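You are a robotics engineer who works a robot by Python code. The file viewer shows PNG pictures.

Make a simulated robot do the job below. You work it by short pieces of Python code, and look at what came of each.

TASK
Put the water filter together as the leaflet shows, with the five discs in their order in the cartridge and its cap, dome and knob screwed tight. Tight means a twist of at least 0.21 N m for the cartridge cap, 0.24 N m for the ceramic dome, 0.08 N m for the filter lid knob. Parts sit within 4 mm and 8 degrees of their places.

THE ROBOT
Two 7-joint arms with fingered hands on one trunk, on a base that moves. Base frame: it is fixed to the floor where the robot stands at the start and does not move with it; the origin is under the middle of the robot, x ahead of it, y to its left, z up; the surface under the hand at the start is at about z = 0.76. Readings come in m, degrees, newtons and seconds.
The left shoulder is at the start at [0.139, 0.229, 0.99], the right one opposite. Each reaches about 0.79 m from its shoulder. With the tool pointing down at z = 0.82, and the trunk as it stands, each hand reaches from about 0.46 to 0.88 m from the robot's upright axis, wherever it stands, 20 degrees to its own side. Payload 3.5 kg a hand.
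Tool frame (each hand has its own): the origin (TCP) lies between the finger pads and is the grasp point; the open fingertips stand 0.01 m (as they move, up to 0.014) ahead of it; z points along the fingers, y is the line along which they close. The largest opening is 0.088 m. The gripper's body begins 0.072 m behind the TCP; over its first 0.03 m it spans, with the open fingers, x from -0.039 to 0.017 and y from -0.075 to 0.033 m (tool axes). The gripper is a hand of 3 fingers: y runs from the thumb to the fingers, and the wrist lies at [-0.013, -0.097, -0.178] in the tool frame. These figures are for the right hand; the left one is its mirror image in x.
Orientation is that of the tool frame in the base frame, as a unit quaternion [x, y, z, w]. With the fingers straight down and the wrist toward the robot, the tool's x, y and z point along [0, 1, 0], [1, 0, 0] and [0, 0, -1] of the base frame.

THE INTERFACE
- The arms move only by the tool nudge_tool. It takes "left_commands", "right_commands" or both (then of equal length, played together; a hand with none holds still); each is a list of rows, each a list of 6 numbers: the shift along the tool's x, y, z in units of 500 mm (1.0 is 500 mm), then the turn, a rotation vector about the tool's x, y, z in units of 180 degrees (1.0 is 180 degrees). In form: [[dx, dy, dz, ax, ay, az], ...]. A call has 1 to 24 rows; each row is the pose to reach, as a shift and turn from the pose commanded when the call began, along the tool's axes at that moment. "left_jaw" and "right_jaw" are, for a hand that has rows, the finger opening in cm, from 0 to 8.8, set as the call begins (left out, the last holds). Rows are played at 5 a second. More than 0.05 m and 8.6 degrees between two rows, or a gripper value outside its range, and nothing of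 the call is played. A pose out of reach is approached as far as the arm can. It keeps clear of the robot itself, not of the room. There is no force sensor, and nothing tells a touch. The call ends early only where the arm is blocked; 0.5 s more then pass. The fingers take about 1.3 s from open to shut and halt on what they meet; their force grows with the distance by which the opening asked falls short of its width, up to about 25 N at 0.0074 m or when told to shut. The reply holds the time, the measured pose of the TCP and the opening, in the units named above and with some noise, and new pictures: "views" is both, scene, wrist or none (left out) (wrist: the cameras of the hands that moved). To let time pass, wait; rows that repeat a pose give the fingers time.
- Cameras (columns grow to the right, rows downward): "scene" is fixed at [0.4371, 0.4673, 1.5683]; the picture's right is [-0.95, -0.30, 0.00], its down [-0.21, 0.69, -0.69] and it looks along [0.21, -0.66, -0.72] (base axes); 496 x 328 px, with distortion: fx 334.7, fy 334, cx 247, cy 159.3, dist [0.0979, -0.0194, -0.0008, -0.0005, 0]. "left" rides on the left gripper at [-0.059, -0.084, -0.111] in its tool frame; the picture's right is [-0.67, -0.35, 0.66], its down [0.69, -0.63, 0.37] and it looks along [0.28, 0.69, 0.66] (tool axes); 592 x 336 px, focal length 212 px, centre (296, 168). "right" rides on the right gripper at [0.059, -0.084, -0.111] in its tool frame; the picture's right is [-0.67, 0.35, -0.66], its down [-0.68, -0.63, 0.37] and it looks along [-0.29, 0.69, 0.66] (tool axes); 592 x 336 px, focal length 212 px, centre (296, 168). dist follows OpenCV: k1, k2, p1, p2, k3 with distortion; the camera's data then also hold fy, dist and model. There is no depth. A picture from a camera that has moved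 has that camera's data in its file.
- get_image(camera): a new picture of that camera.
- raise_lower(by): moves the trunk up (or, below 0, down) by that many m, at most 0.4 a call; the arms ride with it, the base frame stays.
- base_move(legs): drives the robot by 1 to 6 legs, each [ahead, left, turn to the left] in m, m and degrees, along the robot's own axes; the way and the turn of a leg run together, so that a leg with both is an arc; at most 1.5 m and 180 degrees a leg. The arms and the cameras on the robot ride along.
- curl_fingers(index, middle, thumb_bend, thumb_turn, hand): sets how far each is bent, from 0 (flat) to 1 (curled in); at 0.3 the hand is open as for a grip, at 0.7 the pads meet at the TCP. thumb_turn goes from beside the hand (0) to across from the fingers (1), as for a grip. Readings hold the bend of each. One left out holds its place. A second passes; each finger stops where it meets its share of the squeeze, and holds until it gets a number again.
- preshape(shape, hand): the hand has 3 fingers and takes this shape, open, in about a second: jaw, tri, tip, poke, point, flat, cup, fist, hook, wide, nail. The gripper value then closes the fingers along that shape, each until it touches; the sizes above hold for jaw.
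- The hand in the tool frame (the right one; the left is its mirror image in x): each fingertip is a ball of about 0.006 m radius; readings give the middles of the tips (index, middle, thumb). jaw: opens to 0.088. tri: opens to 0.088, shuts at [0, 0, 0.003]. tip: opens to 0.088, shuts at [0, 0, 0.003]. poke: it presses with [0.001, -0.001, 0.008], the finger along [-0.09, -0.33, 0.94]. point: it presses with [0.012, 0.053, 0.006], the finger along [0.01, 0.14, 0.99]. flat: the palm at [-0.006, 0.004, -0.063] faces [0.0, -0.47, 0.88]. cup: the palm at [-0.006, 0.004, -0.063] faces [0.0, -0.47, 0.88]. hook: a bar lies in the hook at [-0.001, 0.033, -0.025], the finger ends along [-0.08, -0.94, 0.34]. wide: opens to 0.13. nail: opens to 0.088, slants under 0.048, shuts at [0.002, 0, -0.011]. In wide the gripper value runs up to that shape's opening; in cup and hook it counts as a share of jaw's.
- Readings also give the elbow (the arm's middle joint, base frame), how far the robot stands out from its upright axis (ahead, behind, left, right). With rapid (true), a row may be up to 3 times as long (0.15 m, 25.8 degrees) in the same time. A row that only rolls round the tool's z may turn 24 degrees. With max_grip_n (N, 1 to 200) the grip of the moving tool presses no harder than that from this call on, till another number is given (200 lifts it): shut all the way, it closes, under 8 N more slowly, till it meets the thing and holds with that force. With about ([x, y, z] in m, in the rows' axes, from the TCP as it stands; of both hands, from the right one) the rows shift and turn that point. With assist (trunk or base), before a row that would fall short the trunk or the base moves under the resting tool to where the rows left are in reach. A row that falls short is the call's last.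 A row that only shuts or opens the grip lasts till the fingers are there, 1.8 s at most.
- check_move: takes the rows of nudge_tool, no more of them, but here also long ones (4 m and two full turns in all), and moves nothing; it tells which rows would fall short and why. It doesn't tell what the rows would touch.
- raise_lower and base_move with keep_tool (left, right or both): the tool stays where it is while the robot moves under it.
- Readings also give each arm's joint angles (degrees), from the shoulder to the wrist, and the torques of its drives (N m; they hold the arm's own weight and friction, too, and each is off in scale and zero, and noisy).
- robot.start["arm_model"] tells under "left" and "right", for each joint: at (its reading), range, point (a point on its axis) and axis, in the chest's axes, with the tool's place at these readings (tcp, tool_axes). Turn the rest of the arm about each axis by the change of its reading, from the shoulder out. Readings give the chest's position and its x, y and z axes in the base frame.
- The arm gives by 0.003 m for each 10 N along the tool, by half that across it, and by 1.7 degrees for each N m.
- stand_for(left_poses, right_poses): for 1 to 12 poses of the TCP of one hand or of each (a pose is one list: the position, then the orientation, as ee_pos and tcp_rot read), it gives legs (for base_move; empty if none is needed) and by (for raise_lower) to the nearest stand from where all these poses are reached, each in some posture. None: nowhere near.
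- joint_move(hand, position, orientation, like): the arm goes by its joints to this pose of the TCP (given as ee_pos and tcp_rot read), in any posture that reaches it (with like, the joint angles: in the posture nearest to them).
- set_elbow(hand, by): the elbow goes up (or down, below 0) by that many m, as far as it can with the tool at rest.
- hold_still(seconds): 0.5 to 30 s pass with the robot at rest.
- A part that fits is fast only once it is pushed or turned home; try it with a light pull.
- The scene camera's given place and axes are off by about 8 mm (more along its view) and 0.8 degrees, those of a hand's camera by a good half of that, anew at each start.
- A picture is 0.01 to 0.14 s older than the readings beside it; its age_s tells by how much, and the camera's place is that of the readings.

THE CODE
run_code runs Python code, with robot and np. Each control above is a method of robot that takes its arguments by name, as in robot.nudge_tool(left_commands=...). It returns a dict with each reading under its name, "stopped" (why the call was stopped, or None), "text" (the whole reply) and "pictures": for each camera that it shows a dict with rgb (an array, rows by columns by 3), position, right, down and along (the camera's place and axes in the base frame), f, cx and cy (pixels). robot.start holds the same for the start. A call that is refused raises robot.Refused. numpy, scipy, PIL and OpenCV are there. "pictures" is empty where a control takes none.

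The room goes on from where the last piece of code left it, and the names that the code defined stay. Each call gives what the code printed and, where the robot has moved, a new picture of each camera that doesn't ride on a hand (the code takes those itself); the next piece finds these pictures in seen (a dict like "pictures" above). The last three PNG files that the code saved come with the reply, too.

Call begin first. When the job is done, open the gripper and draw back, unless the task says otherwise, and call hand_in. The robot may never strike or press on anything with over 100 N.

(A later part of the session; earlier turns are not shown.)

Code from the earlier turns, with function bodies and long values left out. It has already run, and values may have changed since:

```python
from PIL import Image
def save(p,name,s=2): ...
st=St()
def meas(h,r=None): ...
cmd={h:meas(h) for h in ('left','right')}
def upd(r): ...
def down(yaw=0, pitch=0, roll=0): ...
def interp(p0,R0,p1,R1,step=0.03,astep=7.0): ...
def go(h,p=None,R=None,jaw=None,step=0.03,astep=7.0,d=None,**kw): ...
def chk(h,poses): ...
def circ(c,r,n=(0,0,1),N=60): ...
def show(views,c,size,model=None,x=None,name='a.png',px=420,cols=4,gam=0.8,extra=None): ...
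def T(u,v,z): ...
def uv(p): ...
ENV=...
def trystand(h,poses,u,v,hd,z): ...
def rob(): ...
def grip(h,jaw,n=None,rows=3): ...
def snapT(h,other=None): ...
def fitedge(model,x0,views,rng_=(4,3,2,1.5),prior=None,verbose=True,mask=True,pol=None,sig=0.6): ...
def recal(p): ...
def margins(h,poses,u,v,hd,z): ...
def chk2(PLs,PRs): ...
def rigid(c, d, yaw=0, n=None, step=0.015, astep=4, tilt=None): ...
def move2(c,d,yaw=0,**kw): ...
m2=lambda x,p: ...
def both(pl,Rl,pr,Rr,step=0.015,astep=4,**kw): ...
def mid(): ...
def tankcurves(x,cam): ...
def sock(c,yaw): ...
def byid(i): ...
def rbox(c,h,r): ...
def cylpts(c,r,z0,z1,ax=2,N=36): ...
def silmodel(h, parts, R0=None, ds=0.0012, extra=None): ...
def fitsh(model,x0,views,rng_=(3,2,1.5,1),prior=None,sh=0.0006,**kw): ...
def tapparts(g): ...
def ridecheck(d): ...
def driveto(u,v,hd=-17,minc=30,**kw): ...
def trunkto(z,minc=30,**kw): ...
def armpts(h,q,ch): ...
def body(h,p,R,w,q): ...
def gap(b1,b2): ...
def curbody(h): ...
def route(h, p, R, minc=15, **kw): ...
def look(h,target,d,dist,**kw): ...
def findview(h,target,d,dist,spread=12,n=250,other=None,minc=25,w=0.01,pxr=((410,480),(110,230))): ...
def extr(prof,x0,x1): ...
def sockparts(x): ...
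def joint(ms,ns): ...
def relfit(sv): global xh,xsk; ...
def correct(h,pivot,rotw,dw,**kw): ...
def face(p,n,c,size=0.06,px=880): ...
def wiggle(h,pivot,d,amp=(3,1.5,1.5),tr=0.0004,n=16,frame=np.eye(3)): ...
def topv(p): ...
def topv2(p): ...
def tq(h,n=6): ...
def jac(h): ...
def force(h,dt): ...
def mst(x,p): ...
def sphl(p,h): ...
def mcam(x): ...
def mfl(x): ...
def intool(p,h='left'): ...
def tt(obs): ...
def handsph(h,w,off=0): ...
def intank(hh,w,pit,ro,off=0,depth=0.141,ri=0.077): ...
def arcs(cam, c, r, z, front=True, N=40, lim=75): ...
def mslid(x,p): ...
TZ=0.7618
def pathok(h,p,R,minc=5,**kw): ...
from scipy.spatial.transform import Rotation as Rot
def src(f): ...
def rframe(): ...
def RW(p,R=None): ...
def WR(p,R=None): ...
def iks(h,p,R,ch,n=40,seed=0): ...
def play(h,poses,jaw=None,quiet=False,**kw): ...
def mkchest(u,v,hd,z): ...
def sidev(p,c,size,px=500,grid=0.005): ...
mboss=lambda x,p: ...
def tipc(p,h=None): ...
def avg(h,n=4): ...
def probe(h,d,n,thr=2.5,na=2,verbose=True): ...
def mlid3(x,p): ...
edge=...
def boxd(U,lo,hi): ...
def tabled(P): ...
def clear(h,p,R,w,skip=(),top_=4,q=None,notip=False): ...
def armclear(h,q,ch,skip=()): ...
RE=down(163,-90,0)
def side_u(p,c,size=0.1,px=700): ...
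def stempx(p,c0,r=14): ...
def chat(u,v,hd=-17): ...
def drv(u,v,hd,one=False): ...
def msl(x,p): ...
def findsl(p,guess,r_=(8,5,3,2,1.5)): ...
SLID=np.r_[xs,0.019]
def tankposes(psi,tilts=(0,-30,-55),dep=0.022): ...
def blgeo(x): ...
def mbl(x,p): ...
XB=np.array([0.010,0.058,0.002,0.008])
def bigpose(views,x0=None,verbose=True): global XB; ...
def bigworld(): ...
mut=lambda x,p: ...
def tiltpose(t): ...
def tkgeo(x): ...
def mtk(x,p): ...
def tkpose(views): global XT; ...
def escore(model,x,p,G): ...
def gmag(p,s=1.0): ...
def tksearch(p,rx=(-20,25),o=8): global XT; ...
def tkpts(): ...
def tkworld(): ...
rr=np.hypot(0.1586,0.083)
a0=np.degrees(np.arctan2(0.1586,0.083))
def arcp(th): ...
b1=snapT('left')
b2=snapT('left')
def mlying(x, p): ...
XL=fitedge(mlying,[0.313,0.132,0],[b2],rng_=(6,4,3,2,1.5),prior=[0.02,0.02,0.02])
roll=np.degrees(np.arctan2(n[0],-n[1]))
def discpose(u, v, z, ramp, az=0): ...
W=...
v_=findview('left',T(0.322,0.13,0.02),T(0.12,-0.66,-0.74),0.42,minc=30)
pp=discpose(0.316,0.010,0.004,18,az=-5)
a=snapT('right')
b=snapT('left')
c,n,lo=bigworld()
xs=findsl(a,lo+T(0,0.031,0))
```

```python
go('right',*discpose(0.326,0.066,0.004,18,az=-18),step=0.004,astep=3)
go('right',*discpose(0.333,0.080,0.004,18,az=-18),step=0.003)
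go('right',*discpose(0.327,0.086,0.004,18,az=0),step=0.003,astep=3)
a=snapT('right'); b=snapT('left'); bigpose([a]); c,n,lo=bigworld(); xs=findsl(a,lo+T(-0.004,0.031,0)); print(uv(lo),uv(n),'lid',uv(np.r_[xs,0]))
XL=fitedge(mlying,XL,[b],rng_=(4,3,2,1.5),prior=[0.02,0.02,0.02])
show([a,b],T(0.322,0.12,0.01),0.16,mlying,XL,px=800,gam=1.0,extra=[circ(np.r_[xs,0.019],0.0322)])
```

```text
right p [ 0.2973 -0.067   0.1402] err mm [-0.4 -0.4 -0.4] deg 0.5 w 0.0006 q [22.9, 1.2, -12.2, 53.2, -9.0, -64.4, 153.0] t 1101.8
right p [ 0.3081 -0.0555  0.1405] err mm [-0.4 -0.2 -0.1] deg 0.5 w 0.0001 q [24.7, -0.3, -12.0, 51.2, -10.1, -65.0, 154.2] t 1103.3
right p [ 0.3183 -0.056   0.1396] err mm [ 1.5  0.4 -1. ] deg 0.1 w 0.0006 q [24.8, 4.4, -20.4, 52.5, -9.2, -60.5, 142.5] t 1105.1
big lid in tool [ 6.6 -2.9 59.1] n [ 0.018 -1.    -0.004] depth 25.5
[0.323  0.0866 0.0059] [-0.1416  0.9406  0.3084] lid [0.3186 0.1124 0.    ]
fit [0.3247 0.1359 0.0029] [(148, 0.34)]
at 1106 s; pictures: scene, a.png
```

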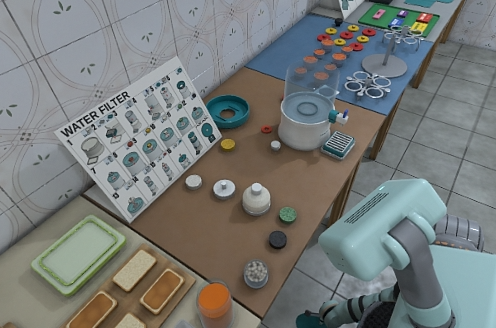

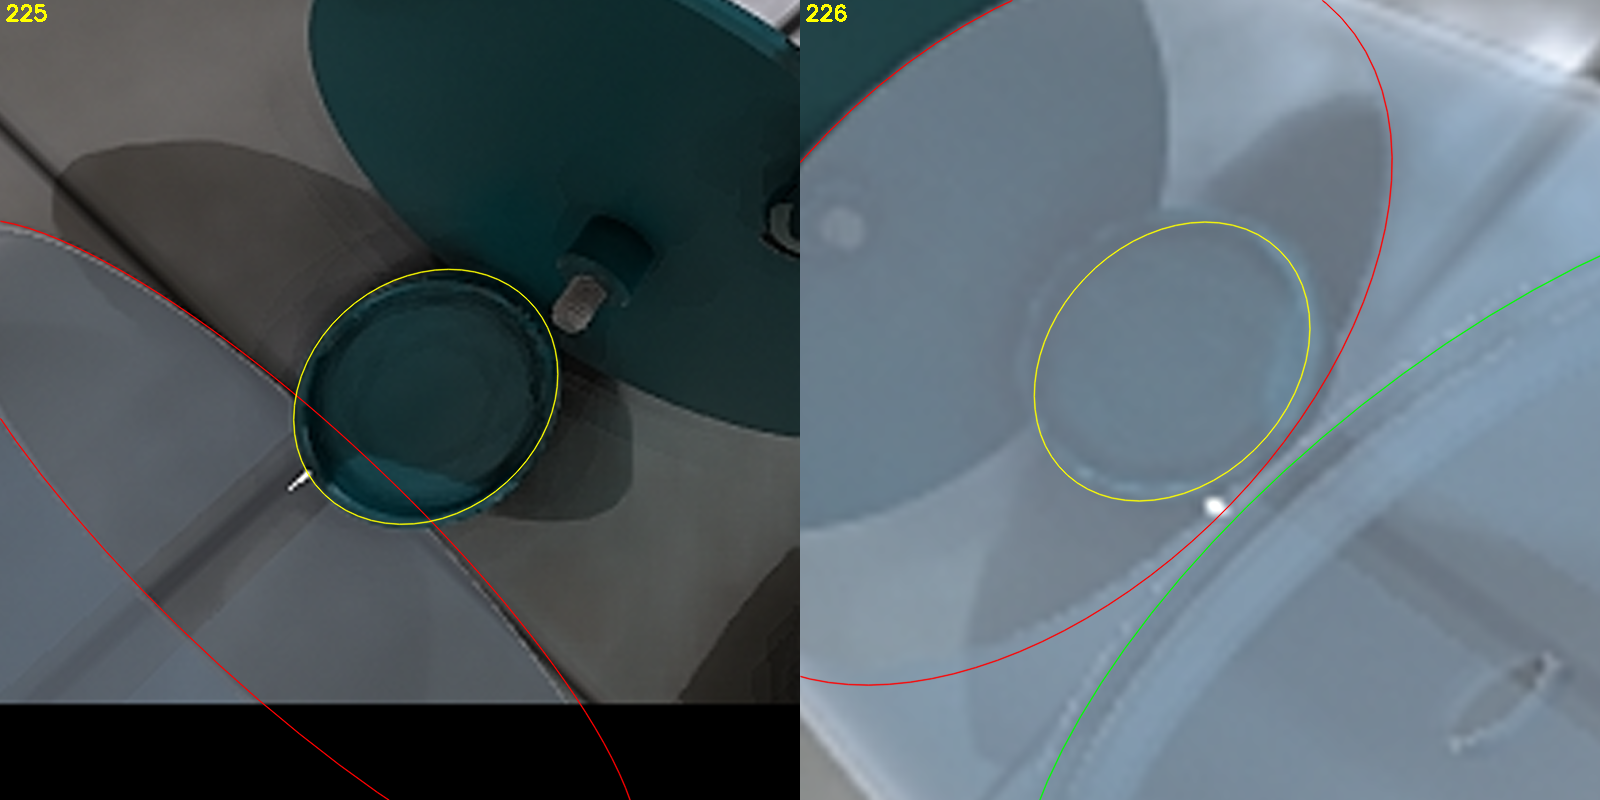

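```python
ims=[]
for k in range(2):
    go('right',d=T(0.002,0.0075,0),step=0.0025)
    a=snapT('right'); bigpose([a]); c,n,lo=bigworld(); xs=findsl(a,lo+T(-0.004,0.030,0),(5,3,2,1.5)); print(uv(lo),uv(n),'lid',uv(np.r_[xs,0]))
    ims.append(show([a],T(0.322,0.12,0.01),0.14,mlying,XL,px=600,gam=0.7,extra=[circ(np.r_[xs,0.019],0.0322)],name=None))
b=snapT('left'); XL=fitedge(mlying,XL,[b],rng_=(4,3,2,1.5),prior=[0.02,0.02,0.02])
ims.append(show([b],T(0.322,0.12,0.01),0.14,mlying,XL,px=600,gam=1.3,name=None))
Image.fromarray(np.hstack(ims)).save('a.png')
```

```text
right p [ 0.3192 -0.0495  0.1407] err mm [-1.7  0.3  0.1] deg 0.2 w 0.0006 q [25.5, 3.4, -20.3, 51.5, -9.8, -60.9, 143.1] t 1107.2
big lid in tool [10.8 -2.  61.4] n [ 0.059 -0.998  0.002] depth 22.6
[0.3264 0.0934 0.0043] [-0.1012  0.9473  0.304 ] lid [0.3203 0.1218 0.    ]
right p [ 0.3247 -0.0438  0.1396] err mm [-0.3 -0.6 -1. ] deg 0.2 w 0.0 q [26.1, 2.5, -20.3, 50.8, -10.3, -61.4, 143.6] t 1108.9
big lid in tool [ 8.5 -1.  60.7] n [ 0.16  -0.987  0.007] depth 23.7
[0.331  0.099  0.0035] [0.0003 0.9536 0.301 ] lid [0.3221 0.1231 0.    ]
fit [0.3243 0.136  0.0023] [(147, 0.32)]
at 1110 s; pictures: scene, a.png
```

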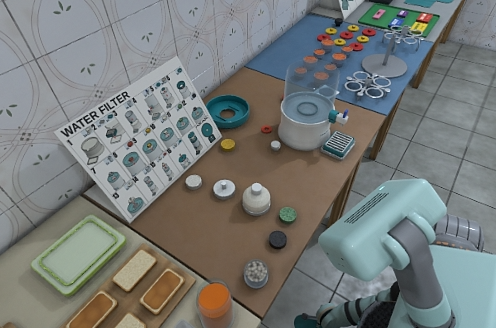

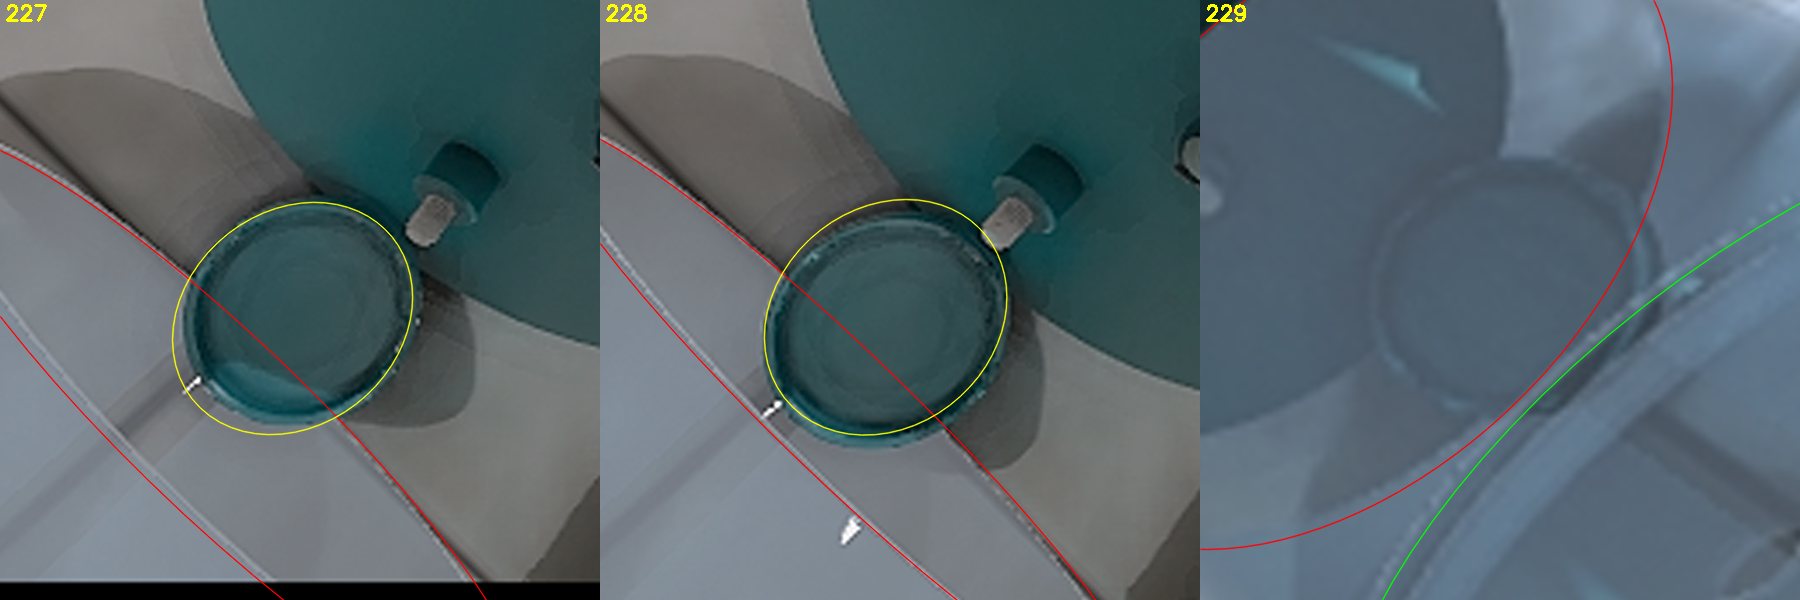

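```python
ims=[]
for d_ in (T(0,0.003,0),T(0,0.007,0.012),T(0,0.009,0.012)):
    go('right',d=d_,step=0.003)
    a=snapT('right'); bigpose([a]); c,n,lo=bigworld(); print(uv(lo),uv(n))
    ims.append(show([a],T(0.322,0.125,0.015),0.14,mlying,XL,px=600,gam=0.7,name=None))
b=snapT('left'); XL=fitedge(mlying,XL,[b],rng_=(4,3,2,1.5),prior=[0.02,0.02,0.02])
Image.fromarray(np.hstack(ims)).save('a.png'); show([b],T(0.322,0.13,0.02),0.18,mlying,XL,px=700,gam=1.3,name='b.png')
```

```text
right p [ 0.3251 -0.0392  0.1411] err mm [-0.8  1.1  0.5] deg 0.2 w 0.0 q [26.4, 2.2, -20.4, 50.2, -10.7, -61.2, 144.0] t 1110.6
big lid in tool [ 9.8  0.1 59.7] n [ 0.164 -0.986  0.023] depth 24.4
[0.3318 0.1008 0.0054] [0.0039 0.9582 0.286 ]
right p [ 0.3271 -0.034   0.1524] err mm [-0.8 -0.4 -0.2] deg 0.2 w 0.0 q [24.1, 1.6, -19.6, 55.7, -10.0, -65.1, 142.9] t 1112.3
big lid in tool [ 8.7 -1.1 60.6] n [ 0.156 -0.988  0.006] depth 23.7
[0.3306 0.1092 0.0162] [-0.0039  0.9534  0.3016]
right p [ 0.3301 -0.0263  0.1646] err mm [-0.5 -1.3 -0. ] deg 0.2 w 0.0 q [22.3, 0.5, -19.1, 59.9, -9.9, -68.3, 142.2] t 1114.3
big lid in tool [ 8.1 -1.5 62.6] n [ 0.138 -0.99   0.002] depth 21.9
[0.3307 0.1187 0.0272] [-0.0221  0.952   0.3053]
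fit [0.3238 0.1362 0.0021] [(145, 0.23)]
at 1115 s; pictures: scene, a.png, b.png
```

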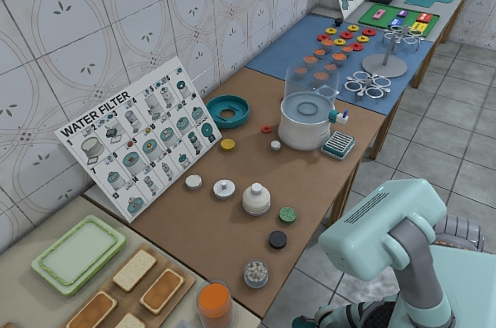

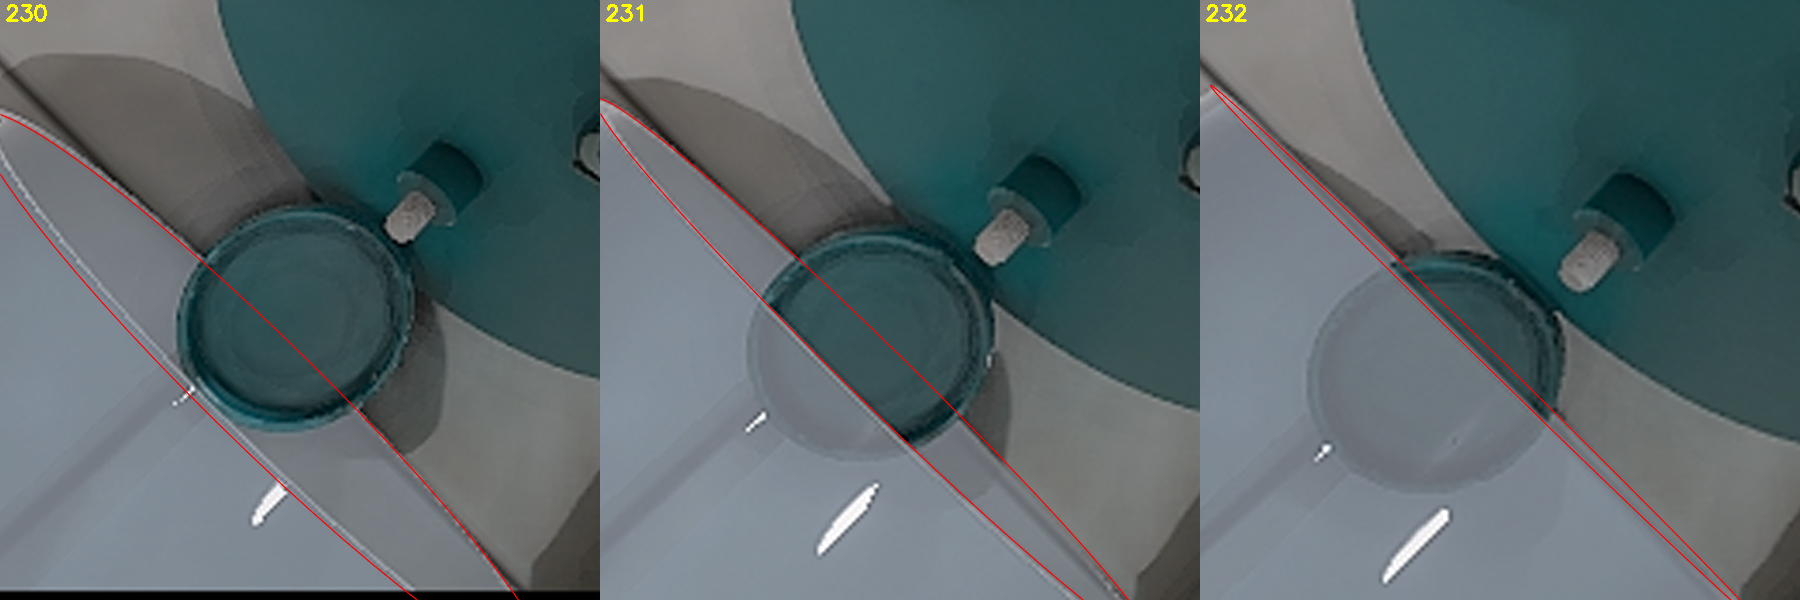

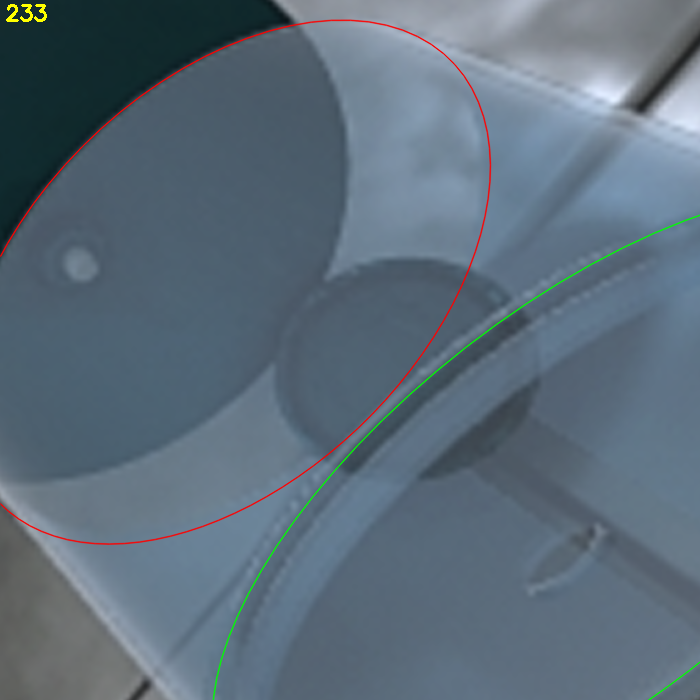

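```python
go('right',d=T(-0.004,0.010,-0.008),step=0.003)
go('right',d=T(-0.002,0.018,-0.005),step=0.003)
a1=snapT('right')
go('right',d=T(0,-0.06,0.02),step=0.012)
upd(robot.hold_still(seconds=1.0))
a=snapT('right'); bigpose([a]); b=snapT('left'); XL=fitedge(mlying,XL,[b],rng_=(4,3,2,1.5),prior=[0.02,0.02,0.02])
show([a1,a,b],T(0.322,0.15,0.02),0.18,mlying,XL,px=600,gam=0.9)
```

```text
right p [ 0.3295 -0.0154  0.1571] err mm [-0.2 -1.1  0.5] deg 0.2 w 0.0 q [24.4, 1.2, -23.4, 56.1, -8.9, -67.8, 146.8] t 1116.8
right p [0.332  0.0032 0.1518] err mm [-1.  -0.3  0.2] deg 0.2 w 0.0 q [27.3, 0.6, -27.8, 51.5, -7.9, -67.8, 151.9] t 1118.5
right p [ 0.3146 -0.0539  0.1715] err mm [-0.9 -0.  -0.1] deg 0.2 w 0.0004 q [20.3, 8.3, -25.2, 66.3, -1.4, -71.0, 144.6] t 1120.7
big lid in tool [ 9.7 -2.3 59.4] n [ 0.118 -0.993 -0.011] depth 24.8
fit [0.3247 0.1359 0.0026] [(149, 0.36)]
at 1123 s; pictures: scene, a.png
```

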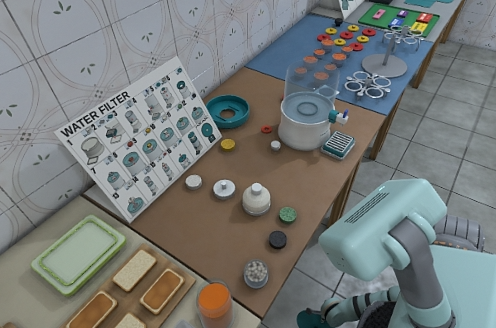

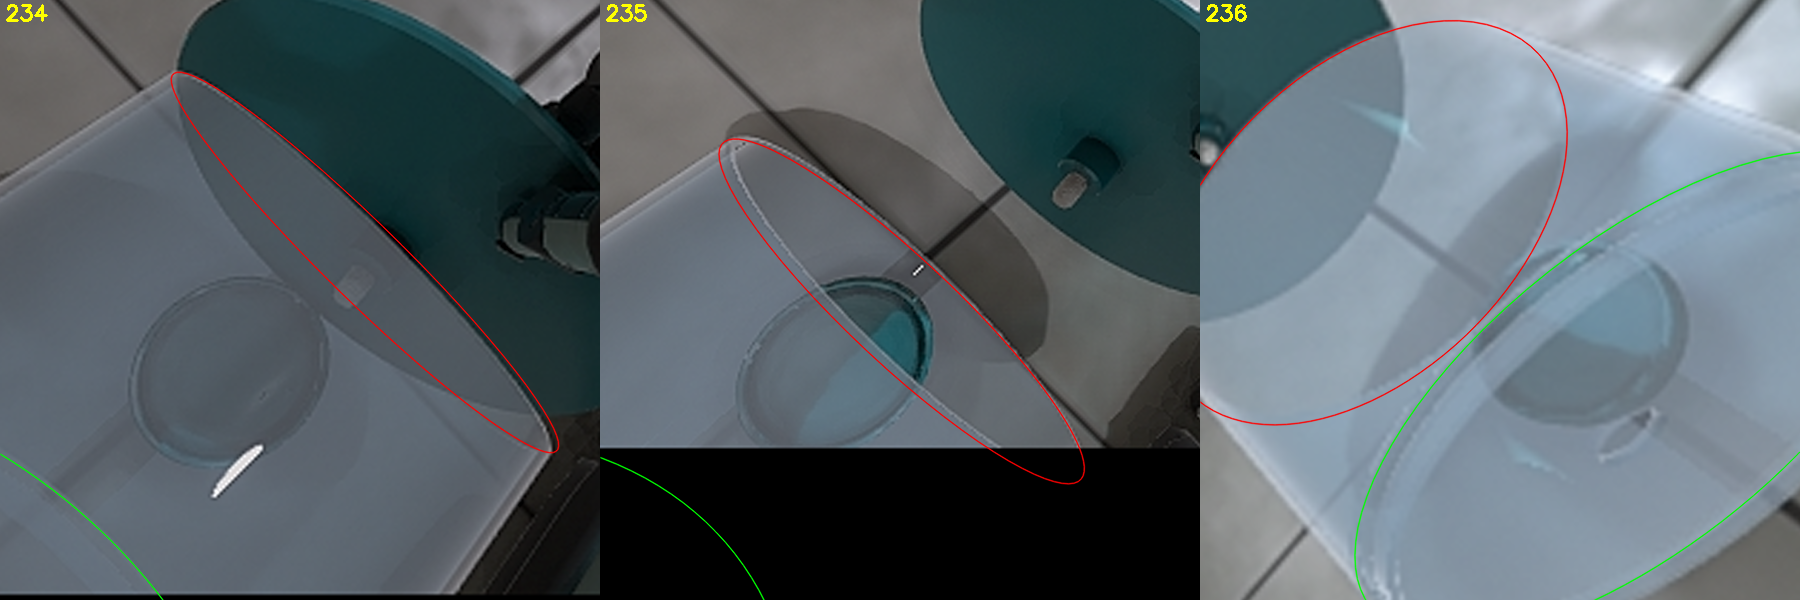

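```python
W=[RW([0.37,-0.24,0.32],down(-50,-5,0)),RW([0.42,-0.27,0.38],down(0,0,0))]; print(chk('right',W)[:60])
for w_ in W: go('right',*w_)
go('left',*RW([0.38,0.25,0.36],down(-60,-10,0)))
drv(-0.25,0.23,-17); drv(-0.48,-0.24,-17)
r=upd(robot.raise_lower(by=0.125)); print(r['stopped'],r['chest position'],r['text'].split('\n')[-2:])
for h in cmd: cmd[h]=meas(h)
Ws=[([0.48,-0.27,0.58],down(45,-5,0)),([0.50,-0.26,0.62],down(90,-15,0)),([0.55,-0.25,0.70],down(135,-45,0)),([0.62,-0.22,0.78],down(170,-80,0)),([0.66,-0.18,0.815],down(180,-90,0))]
t=chk('right',[RW(*w_) for w_ in Ws]); print(t[:200])
if t.startswith('every'):
    P=[];pp=cmd['right']
    for w_ in Ws: w_=RW(*w_); P+=interp(pp[0],pp[1],w_[0],w_[1],0.03,7); pp=w_
    play('right',P)
a=snapT('right'); bigpose([a]); c,n,lo=bigworld(); print(uv(c),uv(n),uv(cmd['right'][0])); save(a,'r.png',2)
```

```text
every row is in reach
right fingertips at the last pose, as 
right p [ 0.3219 -0.1145  0.3197] err mm [-0.7 -0.4 -0.3] deg 0.1 w 0.0007 q [9.1, 24.1, -28.7, 108.5, 3.2, -93.6, 121.6] t 1124.4
right p [ 0.3601 -0.1582  0.3786] err mm [-1.3 -0.6 -1.4] deg 0.4 w 0.0008 q [16.9, 60.0, -39.7, 119.6, 7.7, -61.0, 92.3] t 1126.5
left p [0.4785 0.3509 0.358 ] err mm [ 0.6  0.1 -2. ] deg 0.1 w 0.0349 q [28.1, 67.3, -49.0, 113.4, 51.0, -38.5, 5.2] t 1128.6
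drv None [ -0.256   0.23  -17.6  ] t 1130.6
drv None [ -0.475  -0.236 -17.3  ] t 1133.8
None [-0.4646, -0.1052, 1.0387] ['chest position: [-0.4646, -0.1052, 1.0387]', 'chest axes: [[0.9151, -0.2869, -0.2831], [0.2991, 0.9542, -0.0001], [0.2702, -0.0846, 0.9591]]']
right hand would fall short: row 5 (row 5: the arm would meet the robot's body; short by 0.004 m and 22.0 degrees; another posture of the arm reaches the last pose; with assist the robot looks for a p
big lid in tool [ 8.  -2.6 59.9] n [ 0.142 -0.99  -0.016] depth 24.6
[-0.0551 -0.5026  0.4454] [-0.9876  0.1557  0.0175] [-0.0525 -0.5088  0.5044]
at 1136 s; pictures: scene, r.png
```

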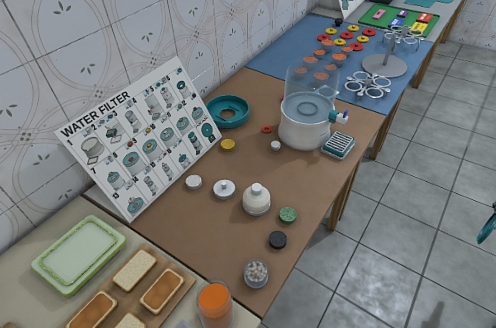

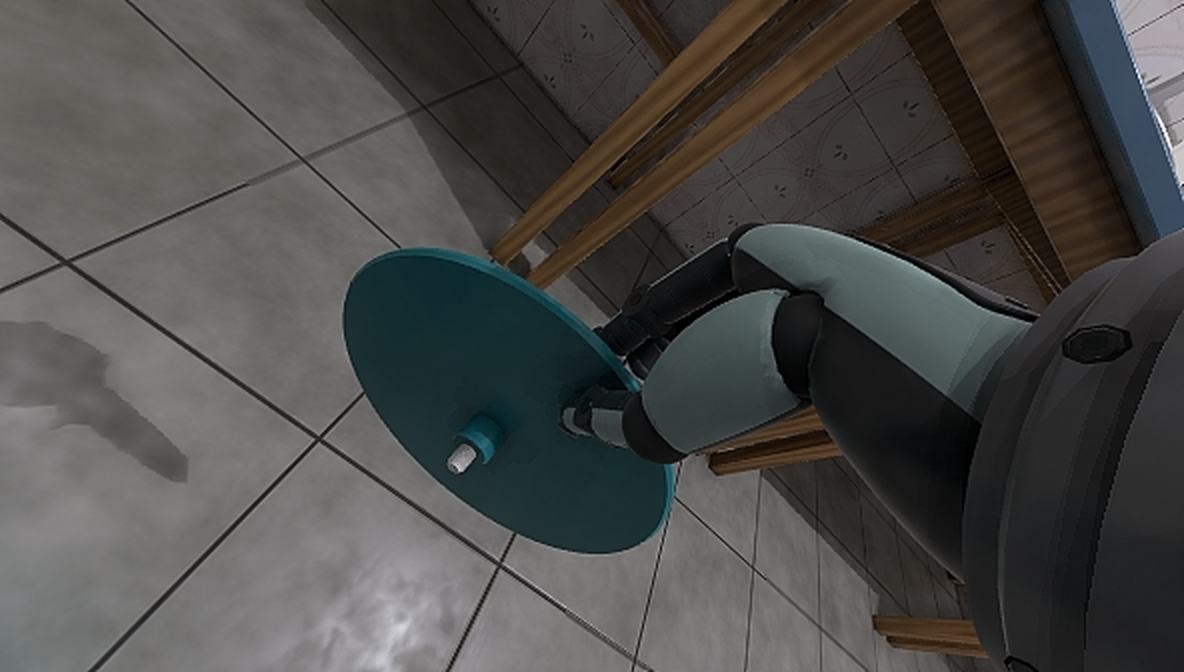

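```python
def path(h,Ws,step=0.03,astep=7,**kw):
    t=chk(h,Ws)
    if not t.startswith('every'): print('NOT',t.split('\n')[0][:300]); return False
    P=[];pp=cmd[h]
    for w_ in Ws: P+=interp(pp[0],pp[1],np.array(w_[0],float),w_[1],step,astep); pp=(np.array(w_[0],float),w_[1])
    return play(h,P,**kw)
path('right',[RW(*w_) for w_ in Ws[:3]])
print(WR(st.r['right_elbow']))
print(chk('right',[RW(*w_) for w_ in Ws[3:]])[:300])
print(chk('right',[RW([0.62,-0.28,0.78],down(170,-80,0)),RW([0.66,-0.28,0.815],down(180,-90,0))])[:300])
```

```text
right p [-0.0753 -0.4874  0.7017] err mm [-2.7  0.9  1.7] deg 0.2 w 0.0003 q [69.7, 57.2, -64.7, 100.5, 94.9, -99.3, -45.7] t 1141.8
[ 0.339  -0.4203  0.9519]
every row is in reach
right fingertips at the last pose, as now bent (base frame): [[0.051, -0.462, 0.812], [0.055, -0.448, 0.816], [0.052, -0.456, 0.825]]
every row is in reach
right fingertips at the last pose, as now bent (base frame): [[0.022, -0.557, 0.812], [0.025, -0.544, 0.816], [0.022, -0.551, 0.825]]
at 1142 s; pictures: scene
```

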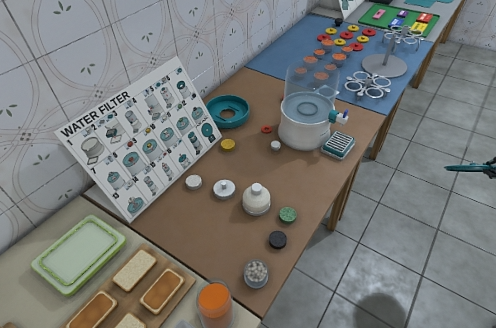

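```python
path('right',[RW(*w_) for w_ in Ws[3:]])
a=snapT('right'); bigpose([a]); c,n,lo=bigworld(); print(uv(c),uv(n),uv(cmd['right'][0]))
rv=np.cross(n,[0,0,1.]); go('right',R=Rot.from_rotvec(rv).as_matrix()@cmd['right'][1],astep=3)
u0,v0,h0=rob(); c,n,lo=bigworld(); du=0.455-uv(c)[0]; dv=-0.42-uv(c)[1]; print(du,dv,lo[2])
drv(u0+du,v0+dv,h0)
a=snapT('right'); bigpose([a]); c,n,lo=bigworld(); print(uv(c),uv(n),uv(cmd['right'][0])); save(a,'r.png',2)
```

```text
right p [ 0.0501 -0.4547  0.8147] err mm [-3.1 -0.5 -0.3] deg 0.2 w 0.0003 q [72.5, 57.2, -67.4, 109.9, 42.4, -80.5, -74.8] t 1144.5
big lid in tool [ 8.5 -0.1 62.4] n [ 0.198 -0.98   0.016] depth 21.9
[ 0.2431 -0.429   0.8147] [ 0.0152 -0.1941  0.9809] [ 0.1837 -0.4188  0.815 ]
right p [ 0.0505 -0.4542  0.8152] err mm [-2.7  0.   0.2] deg 0.5 w 0.0003 q [74.3, 54.2, -70.3, 108.8, 42.7, -90.6, -76.4] t 1146.0
0.21159804067634952 0.00817135380275058 0.8178177452765586
drv None [ -0.257  -0.226 -17.3  ] t 1148.3
big lid in tool [ 9.5 -1.7 58.8] n [ 0.207 -0.978 -0.016] depth 25.4
[ 0.453  -0.422   0.8204] [-0.0377 -0.0135  0.9992] [ 0.3941 -0.4129  0.816 ]
at 1149 s; pictures: scene, r.png
```

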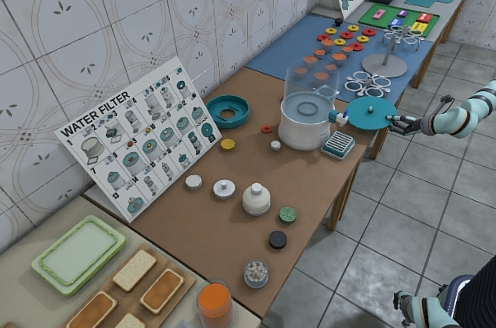

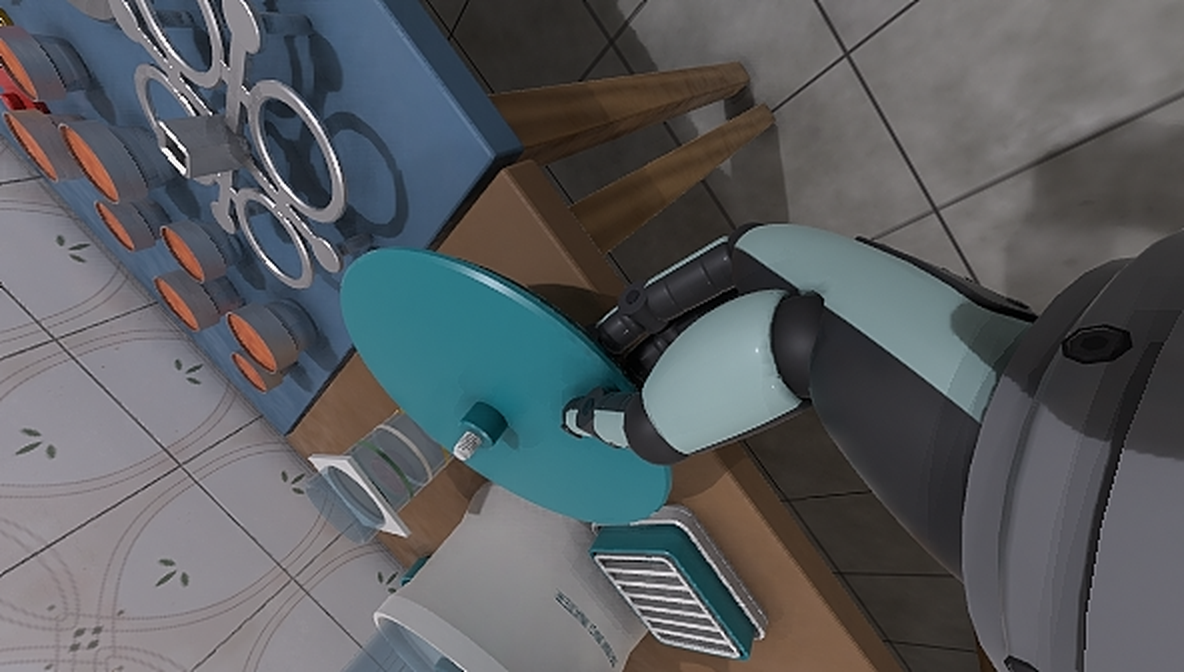

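```python
go('right',d=T(-0.003,0,-0.035),step=0.012); go('right',d=[0,0,0.7695-meas('right')[0][2]],step=0.004)
grip('right',4.0,rows=5)
go('right',d=T(-0.05,0,0),step=0.012)
a=snapT('right'); x=fitedge(mboss,T(0.451,-0.422,0.771),[a],rng_=(8,6,4,2,1.5),prior=[0.03,0.03,0.003]); print(uv(x))
ub,vb,zb=uv(x)
go('right',T(ub-0.083-0.016,vb,zb-0.002-0.0255),RE,step=0.012)
go('right',d=T(0.036,0,0),step=0.005)
go('right',d=T(-0.05,0,0.0),step=0.015); go('right',d=T(0,0,0.05),step=0.02)
a=snapT('right'); x=fitedge(mboss,T(0.48,-0.422,0.771),[a],rng_=(8,6,4,2,1.5),prior=[0.03,0.03,0.003]); print(uv(x)); XBL=x.copy(); ENV['biglid']=('cyl',XBL[:2].copy(),0.083,TZ,0.772); ENV['boss']=('cyl',XBL[:2].copy(),0.009,TZ,0.795)
show([a],x,0.25,mboss,x,px=700,extra=edge)
```

```text
right p [ 0.2529 -0.5082  0.7838] err mm [-0.4  1.   2.8] deg 0.1 w 0.0006 q [71.3, 52.3, -72.2, 106.3, 37.2, -88.0, -75.0] t 1149.9
right p [ 0.2538 -0.5086  0.7685] err mm [0.5 0.6 1.8] deg 0.2 w 0.0013 q [70.2, 51.3, -73.0, 104.5, 34.7, -86.3, -74.7] t 1150.9
right p [ 0.2536 -0.5087  0.7684] err mm [0.3 0.5 1.7] deg 0.2 w 0.0397 q [70.2, 51.3, -73.0, 104.5, 34.7, -86.4, -74.7] t 1153.3
   tips [[0.0069, 0.0257, 0.0038], [-0.008, 0.026, 0.0036], [0.0005, -0.0269, 0.0021]] bend [0.52, 0.52, 0.53, 1.0]
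right p [ 0.2046 -0.4953  0.7678] err mm [-0.9 -0.7  1.1] deg 0.3 w 0.0397 q [65.7, 53.7, -72.4, 115.3, 34.8, -95.8, -69.0] t 1154.8
fit [ 0.3092 -0.536   0.7735] [(108, 0.29)]
[ 0.4524 -0.4222  0.7735]
right p [ 0.2157 -0.5055  0.7475] err mm [1.1 1.6 1.5] deg 0.1 w 0.0397 q [63.7, 56.6, -71.5, 112.0, 29.5, -78.9, -68.2] t 1156.4
right p [ 0.2498 -0.5164  0.7473] err mm [0.8 1.2 1.3] deg 0.3 w 0.0399 q [66.9, 54.3, -71.7, 103.9, 30.4, -72.8, -72.5] t 1158.4
right p [ 0.2009 -0.5027  0.7476] err mm [-0.3  0.3  1.6] deg 0.3 w 0.0399 q [62.0, 57.4, -71.1, 115.1, 29.0, -81.2, -67.0] t 1159.7
right p [ 0.2018 -0.5024  0.7969] err mm [0.6 0.6 0.9] deg 0.1 w 0.0399 q [66.7, 61.0, -69.1, 120.5, 37.9, -85.5, -67.4] t 1160.6
fit [ 0.3352 -0.5452  0.773 ] [(108, 0.25)]
[ 0.4799 -0.4234  0.773 ]
at 1161 s; pictures: scene, a.png
```

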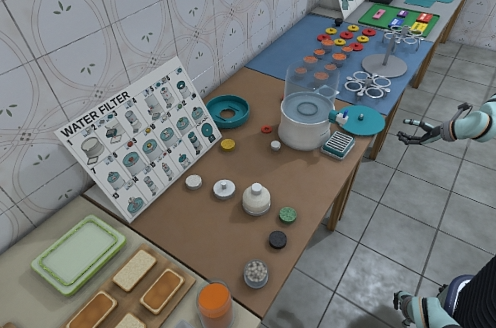

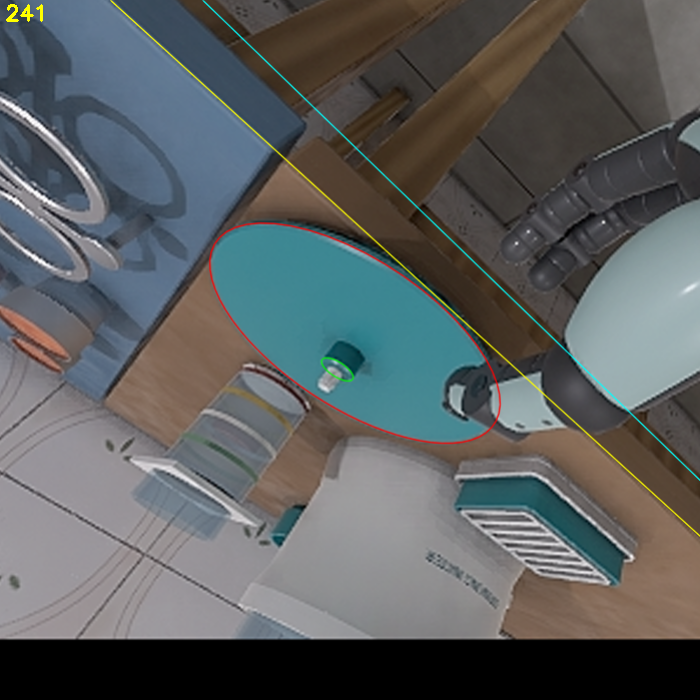

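```python
drv(-0.42,-0.19,-17)
path('right',[RW([0.55,-0.25,0.70],down(135,-45,0)),RW([0.46,-0.24,0.58],down(90,-15,0)),RW([0.40,-0.22,0.50],down(90,-5,0))])
r=upd(robot.raise_lower(by=-0.14)); print(r['stopped'],r['chest position'],r['trunk travel left (down, up)'],r['text'].split('\n')[-2:])
for h in cmd: cmd[h]=meas(h)
path('left',[RW([0.345,0.22,0.28],down(-92,-60,0))])
drv(-0.02,-0.19,-17)
print(WR(cmd['right'][0]),WR(cmd['left'][0]))
Rl=down(-106,-71,0)
path('left',[(T(0.3247,0.105,0.178),Rl)],step=0.02)
a=snapT('right'); b=snapT('left'); XL=fitedge(mlying,XL,[b],rng_=(6,4,3,2,1.5),prior=[0.02,0.02,0.02])
show([b,a],T(0.322,0.17,0.08),0.25,mlying,XL,px=800)
```

```text
drv None [ -0.425  -0.187 -17.3  ] t 1163.2
right p [-0.1437 -0.3837  0.5013] err mm [ 1.2 -0.5  1.3] deg 0.1 w 0.0399 q [32.3, 50.4, -51.3, 87.7, 95.8, -54.1, -54.7] t 1168.6
None [-0.3385, -0.0975, 0.8824] [0.0, 0.455] ['chest position: [-0.3385, -0.0975, 0.8824]', 'chest axes: [[0.818, -0.2552, -0.5155], [0.2978, 0.9546, 0.0], [0.4922, -0.1535, 0.8569]]']
left p [-0.0691  0.0538  0.2788] err mm [-2.6  0.6 -1.2] deg 0.1 w 0.0349 q [46.7, 34.0, -73.1, 89.2, 51.9, -104.8, 18.7] t 1173.0
drv None [ -0.023  -0.195 -17.3  ] t 1175.6
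[ 0.4023 -0.2167  0.3746] [0.3454 0.2237 0.2794]
left p [0.3398 0.0054 0.178 ] err mm [-1.4 -0.1  0. ] deg 0.0 w 0.0349 q [48.3, 19.7, -78.4, 43.5, 40.8, -78.0, 6.0] t 1177.5
fit [0.326  0.1345 0.0037] [(107, 0.33)]
at 1178 s; pictures: scene, a.png
```

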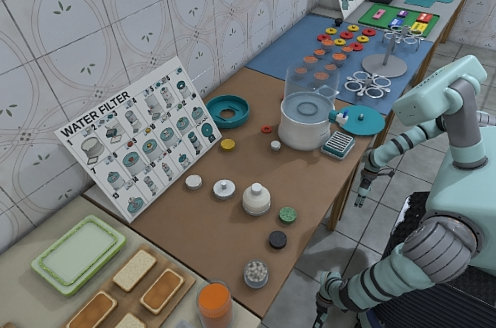

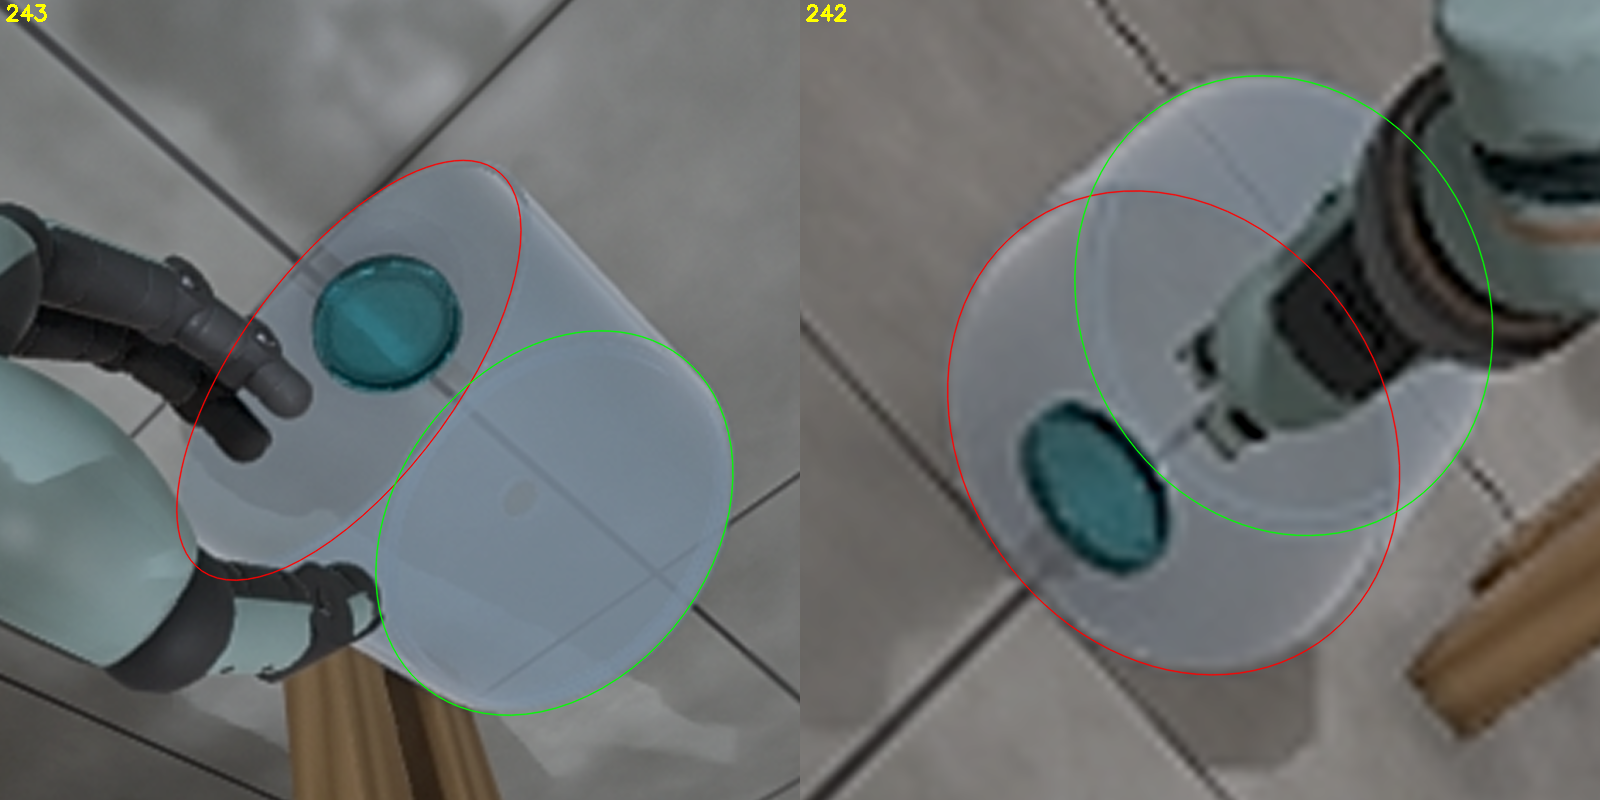

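```python
Rl=down(-105,-73,0); pgl=T(0.3255,0.1345+0.026,0.1605)
path('left',[(T(0.3255,0.122,0.168),Rl),(pgl,Rl)],step=0.008,jaw=4.5)
grip('left',0,rows=6)
b1=snapT('left'); XT=np.array([0.028,0.028,0,0]); tksearch(b1,(5,25),8); tkpose([b1])
p0=cmd['left'][0].copy(); th0=89.
def arcp(th): return p0+T(0,-rr*(np.sin(np.radians(th-a0))-np.sin(np.radians(th0-a0))),rr*(np.cos(np.radians(th-a0))-np.cos(np.radians(th0-a0)))+0.0005)
play('left',[(arcp(th),down(-105,-73+0.45*(th0-th),0)) for th in np.linspace(87,64,9)])
go('left',d=[0,0,0.04],step=0.008)
b=snapT('left'); tksearch(b,(-10,20),8); tkpose([b]); tkworld(); a=snapT('right')
show([b1,b,a],cmd['left'][0]+[0,0,-0.09],0.28,px=600,extra=mtk(XT,b))
```

```text
left p [0.3583 0.0566 0.1619] err mm [ 0.1 -1.7  1.4] deg 0.2 w 0.0435 q [48.5, 17.0, -79.1, 27.3, 38.9, -64.3, -2.6] t 1181.0
left p [0.3571 0.0592 0.1612] err mm [-1.1  0.9  0.7] deg 0.3 w 0.0002 q [48.5, 17.0, -79.2, 27.1, 38.8, -64.2, -2.5] t 1184.0
   tips [[-0.0088, 0.0053, 0.0042], [0.0054, 0.0062, 0.0014], [-0.0007, -0.0036, 0.001]] bend [0.69, 0.7, 0.73, 1.0]
(np.float64(1.8417850573883034), np.float64(14.0), np.float64(0.0), np.float64(0.0))
tank depth 31.3 rot [16.9  0.6 -0.5]
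left p [0.3798 0.1295 0.1807] err mm [-0.4 -0.7  0.8] deg 0.2 w 0.0002 q [45.2, 41.0, -79.5, 54.4, 42.0, -55.5, -7.2] t 1186.8
left p [0.3799 0.1304 0.2197] err mm [-0.3  0.2 -0.2] deg 0.2 w 0.0002 q [44.2, 49.7, -77.6, 70.8, 43.4, -64.7, -1.8] t 1188.8
(np.float64(2.148296477014122), np.float64(3.5), np.float64(4.0), np.float64(0.0))
tank depth 26.5 rot [ 2.   1.  -1.9]
lip [0.3292 0.1452 0.0886] heel [0.3279 0.2421 0.0411] tilt 63.9 axis yaw from +v 0.8
at 1190 s; pictures: scene, a.png
```

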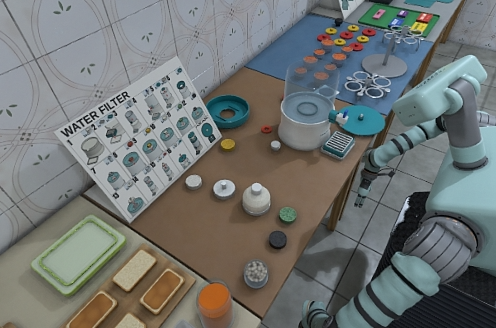

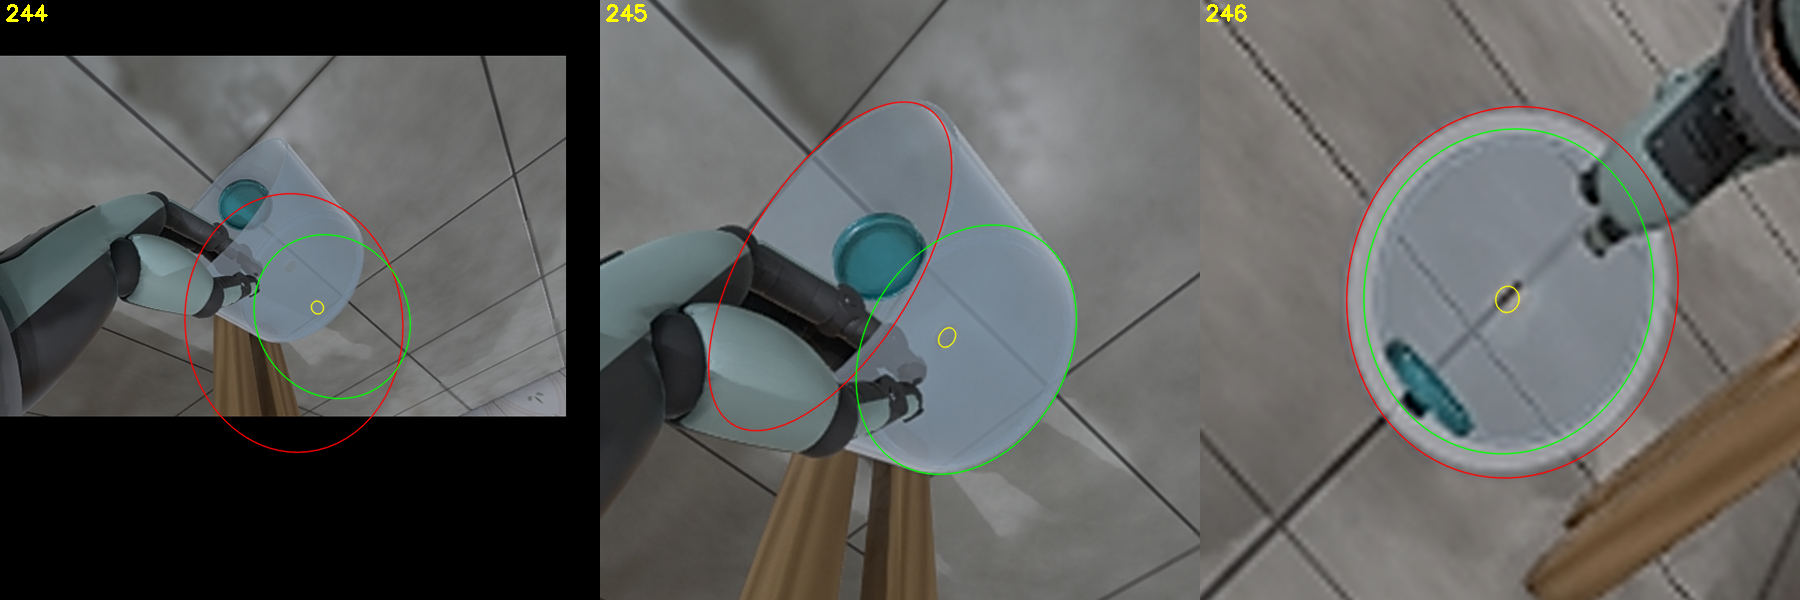

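```python
ENV.pop('lying',None)
path('left',[RW([0.38,0.36,0.33],down(-90,-50,0))],step=0.015,astep=3)
drv(-0.28,0.15,-17)
r=upd(robot.raise_lower(by=0.30)); print(r['stopped'],r['chest position'],r['text'].split('\n')[-2:])
for h in cmd: cmd[h]=meas(h)
print(WR(cmd['right'][0]),WR(cmd['left'][0]),st.r['left_joint angles'])
b=snapT('left'); tksearch(b,(0,25),8); tkpose([b]); tkworld(); save(b,'l.png',2)
UT=T(0.636,0.225,0)[:2]
for psi in (-107,-130):
  for st_ in [(0.12,0.10,-17,1.22),(0.12,0.20,-17,1.22),(0.13,0.15,-17,1.28)]:
    PP=tankposes(psi,(-55,-30,0),0.026); PP=[(PP[0][0]+T(-0.1,0,0.08),down(psi,-42,0)),(PP[0][0],down(psi,-42,0))]+PP[1:]
    trystand('left',PP,*st_)
```

```text
left p [0.3913 0.0501 0.3293] err mm [ 0.6 -0.6 -0.7] deg 0.3 w 0.0002 q [49.1, 65.1, -73.5, 104.7, 56.3, -76.7, 2.1] t 1192.4
drv None [ -0.273   0.153 -17.7  ] t 1195.4
None [-0.2237, 0.228, 1.2229] ['chest position: [-0.2237, 0.228, 1.2229]', 'chest axes: [[0.9516, -0.2994, -0.0692], [0.3001, 0.9539, -0.0002], [0.0661, -0.0205, 0.9976]]']
[ 0.3992 -0.2149  0.6727] [0.3736 0.3597 0.6288] [34.7, 38.4, -70.1, 61.8, 64.6, -68.3, -28.6]
(np.float64(1.9231537679358037), np.float64(6.0), np.float64(4.0), np.float64(0.0))
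tank depth 27.4 rot [6.4 3.4 0.2]
lip [0.0986 0.4002 0.5116] heel [0.1054 0.4896 0.4515] tilt 56.2 axis yaw from +v -4.3
(0.12, 0.1, -17, 1.22)  | ok  [  75   56  -63  110  126 -120   20] (255, 'boxes') | ok  [  67   39  -58   79  108 -117   -2] (187, 'orange') | ok  [  60   41  -50   79  106 -107  -13] (168, 'orange') | ok  [ 45  38 -34  67 114 -91 -46] (96, 'orange')
(0.12, 0.2, -17, 1.22)  | ok  [  82   39  -67  102  126 -121   29] (249, 'boxes') | ok  [  73   25  -61   69  107 -118    4] (188, 'orange') | ok  [  66   28  -54   73  103 -107   -5] (162, 'boxes') | ok  [ 48  29 -38  68 105 -86 -38] (96, 'orange')
(0.13, 0.15, -17, 1.28)  | ok  [  69   44  -68  104  115 -115   20] (273, 'boxes') | ok  [  64   28  -62   68   99 -108   -7] (212, 'orange') | ok  [ 58  30 -56  69  98 -98 -17] (191, 'orange') | ok  [ 44  29 -40  55 109 -81 -55] (112, 'orange')
(0.12, 0.1, -17, 1.22)  | ok  [  75   53  -62  107  123 -120   -5] (251, 'boxes') | ok  [  68   36  -57   74  105 -115  -28] (183, 'orange') | ok  [  64   36  -51   68  108 -110  -39] (167, 'orange') | ok  [  62   26  -39   32  125 -109  -72] (122, 'orange')
(0.12, 0.2, -17, 1.22)  | ok  [  82   37  -67   98  123 -121    4] (246, 'boxes') | ok  [  74   22  -60   64  103 -115  -23] (187, 'orange') | ok  [  70   23  -54   60  105 -109  -33] (171, 'orange') | ok  [  65   17  -39   31  118 -102  -68] (123, 'orange')
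(0.13, 0.15, -17, 1.28)  | ok  [  70   42  -67  100  112 -115   -5] (272, 'boxes') | ok  [  65   25  -62   62   96 -105  -33] (214, 'orange') | ok  [ 62  25 -56  57 100 -99 -45] (197, 'orange') | NO(0.014) [ 66  10 -33   2 112 -97 -92] (150, 'orange')
at 1200 s; pictures: scene, l.png
```

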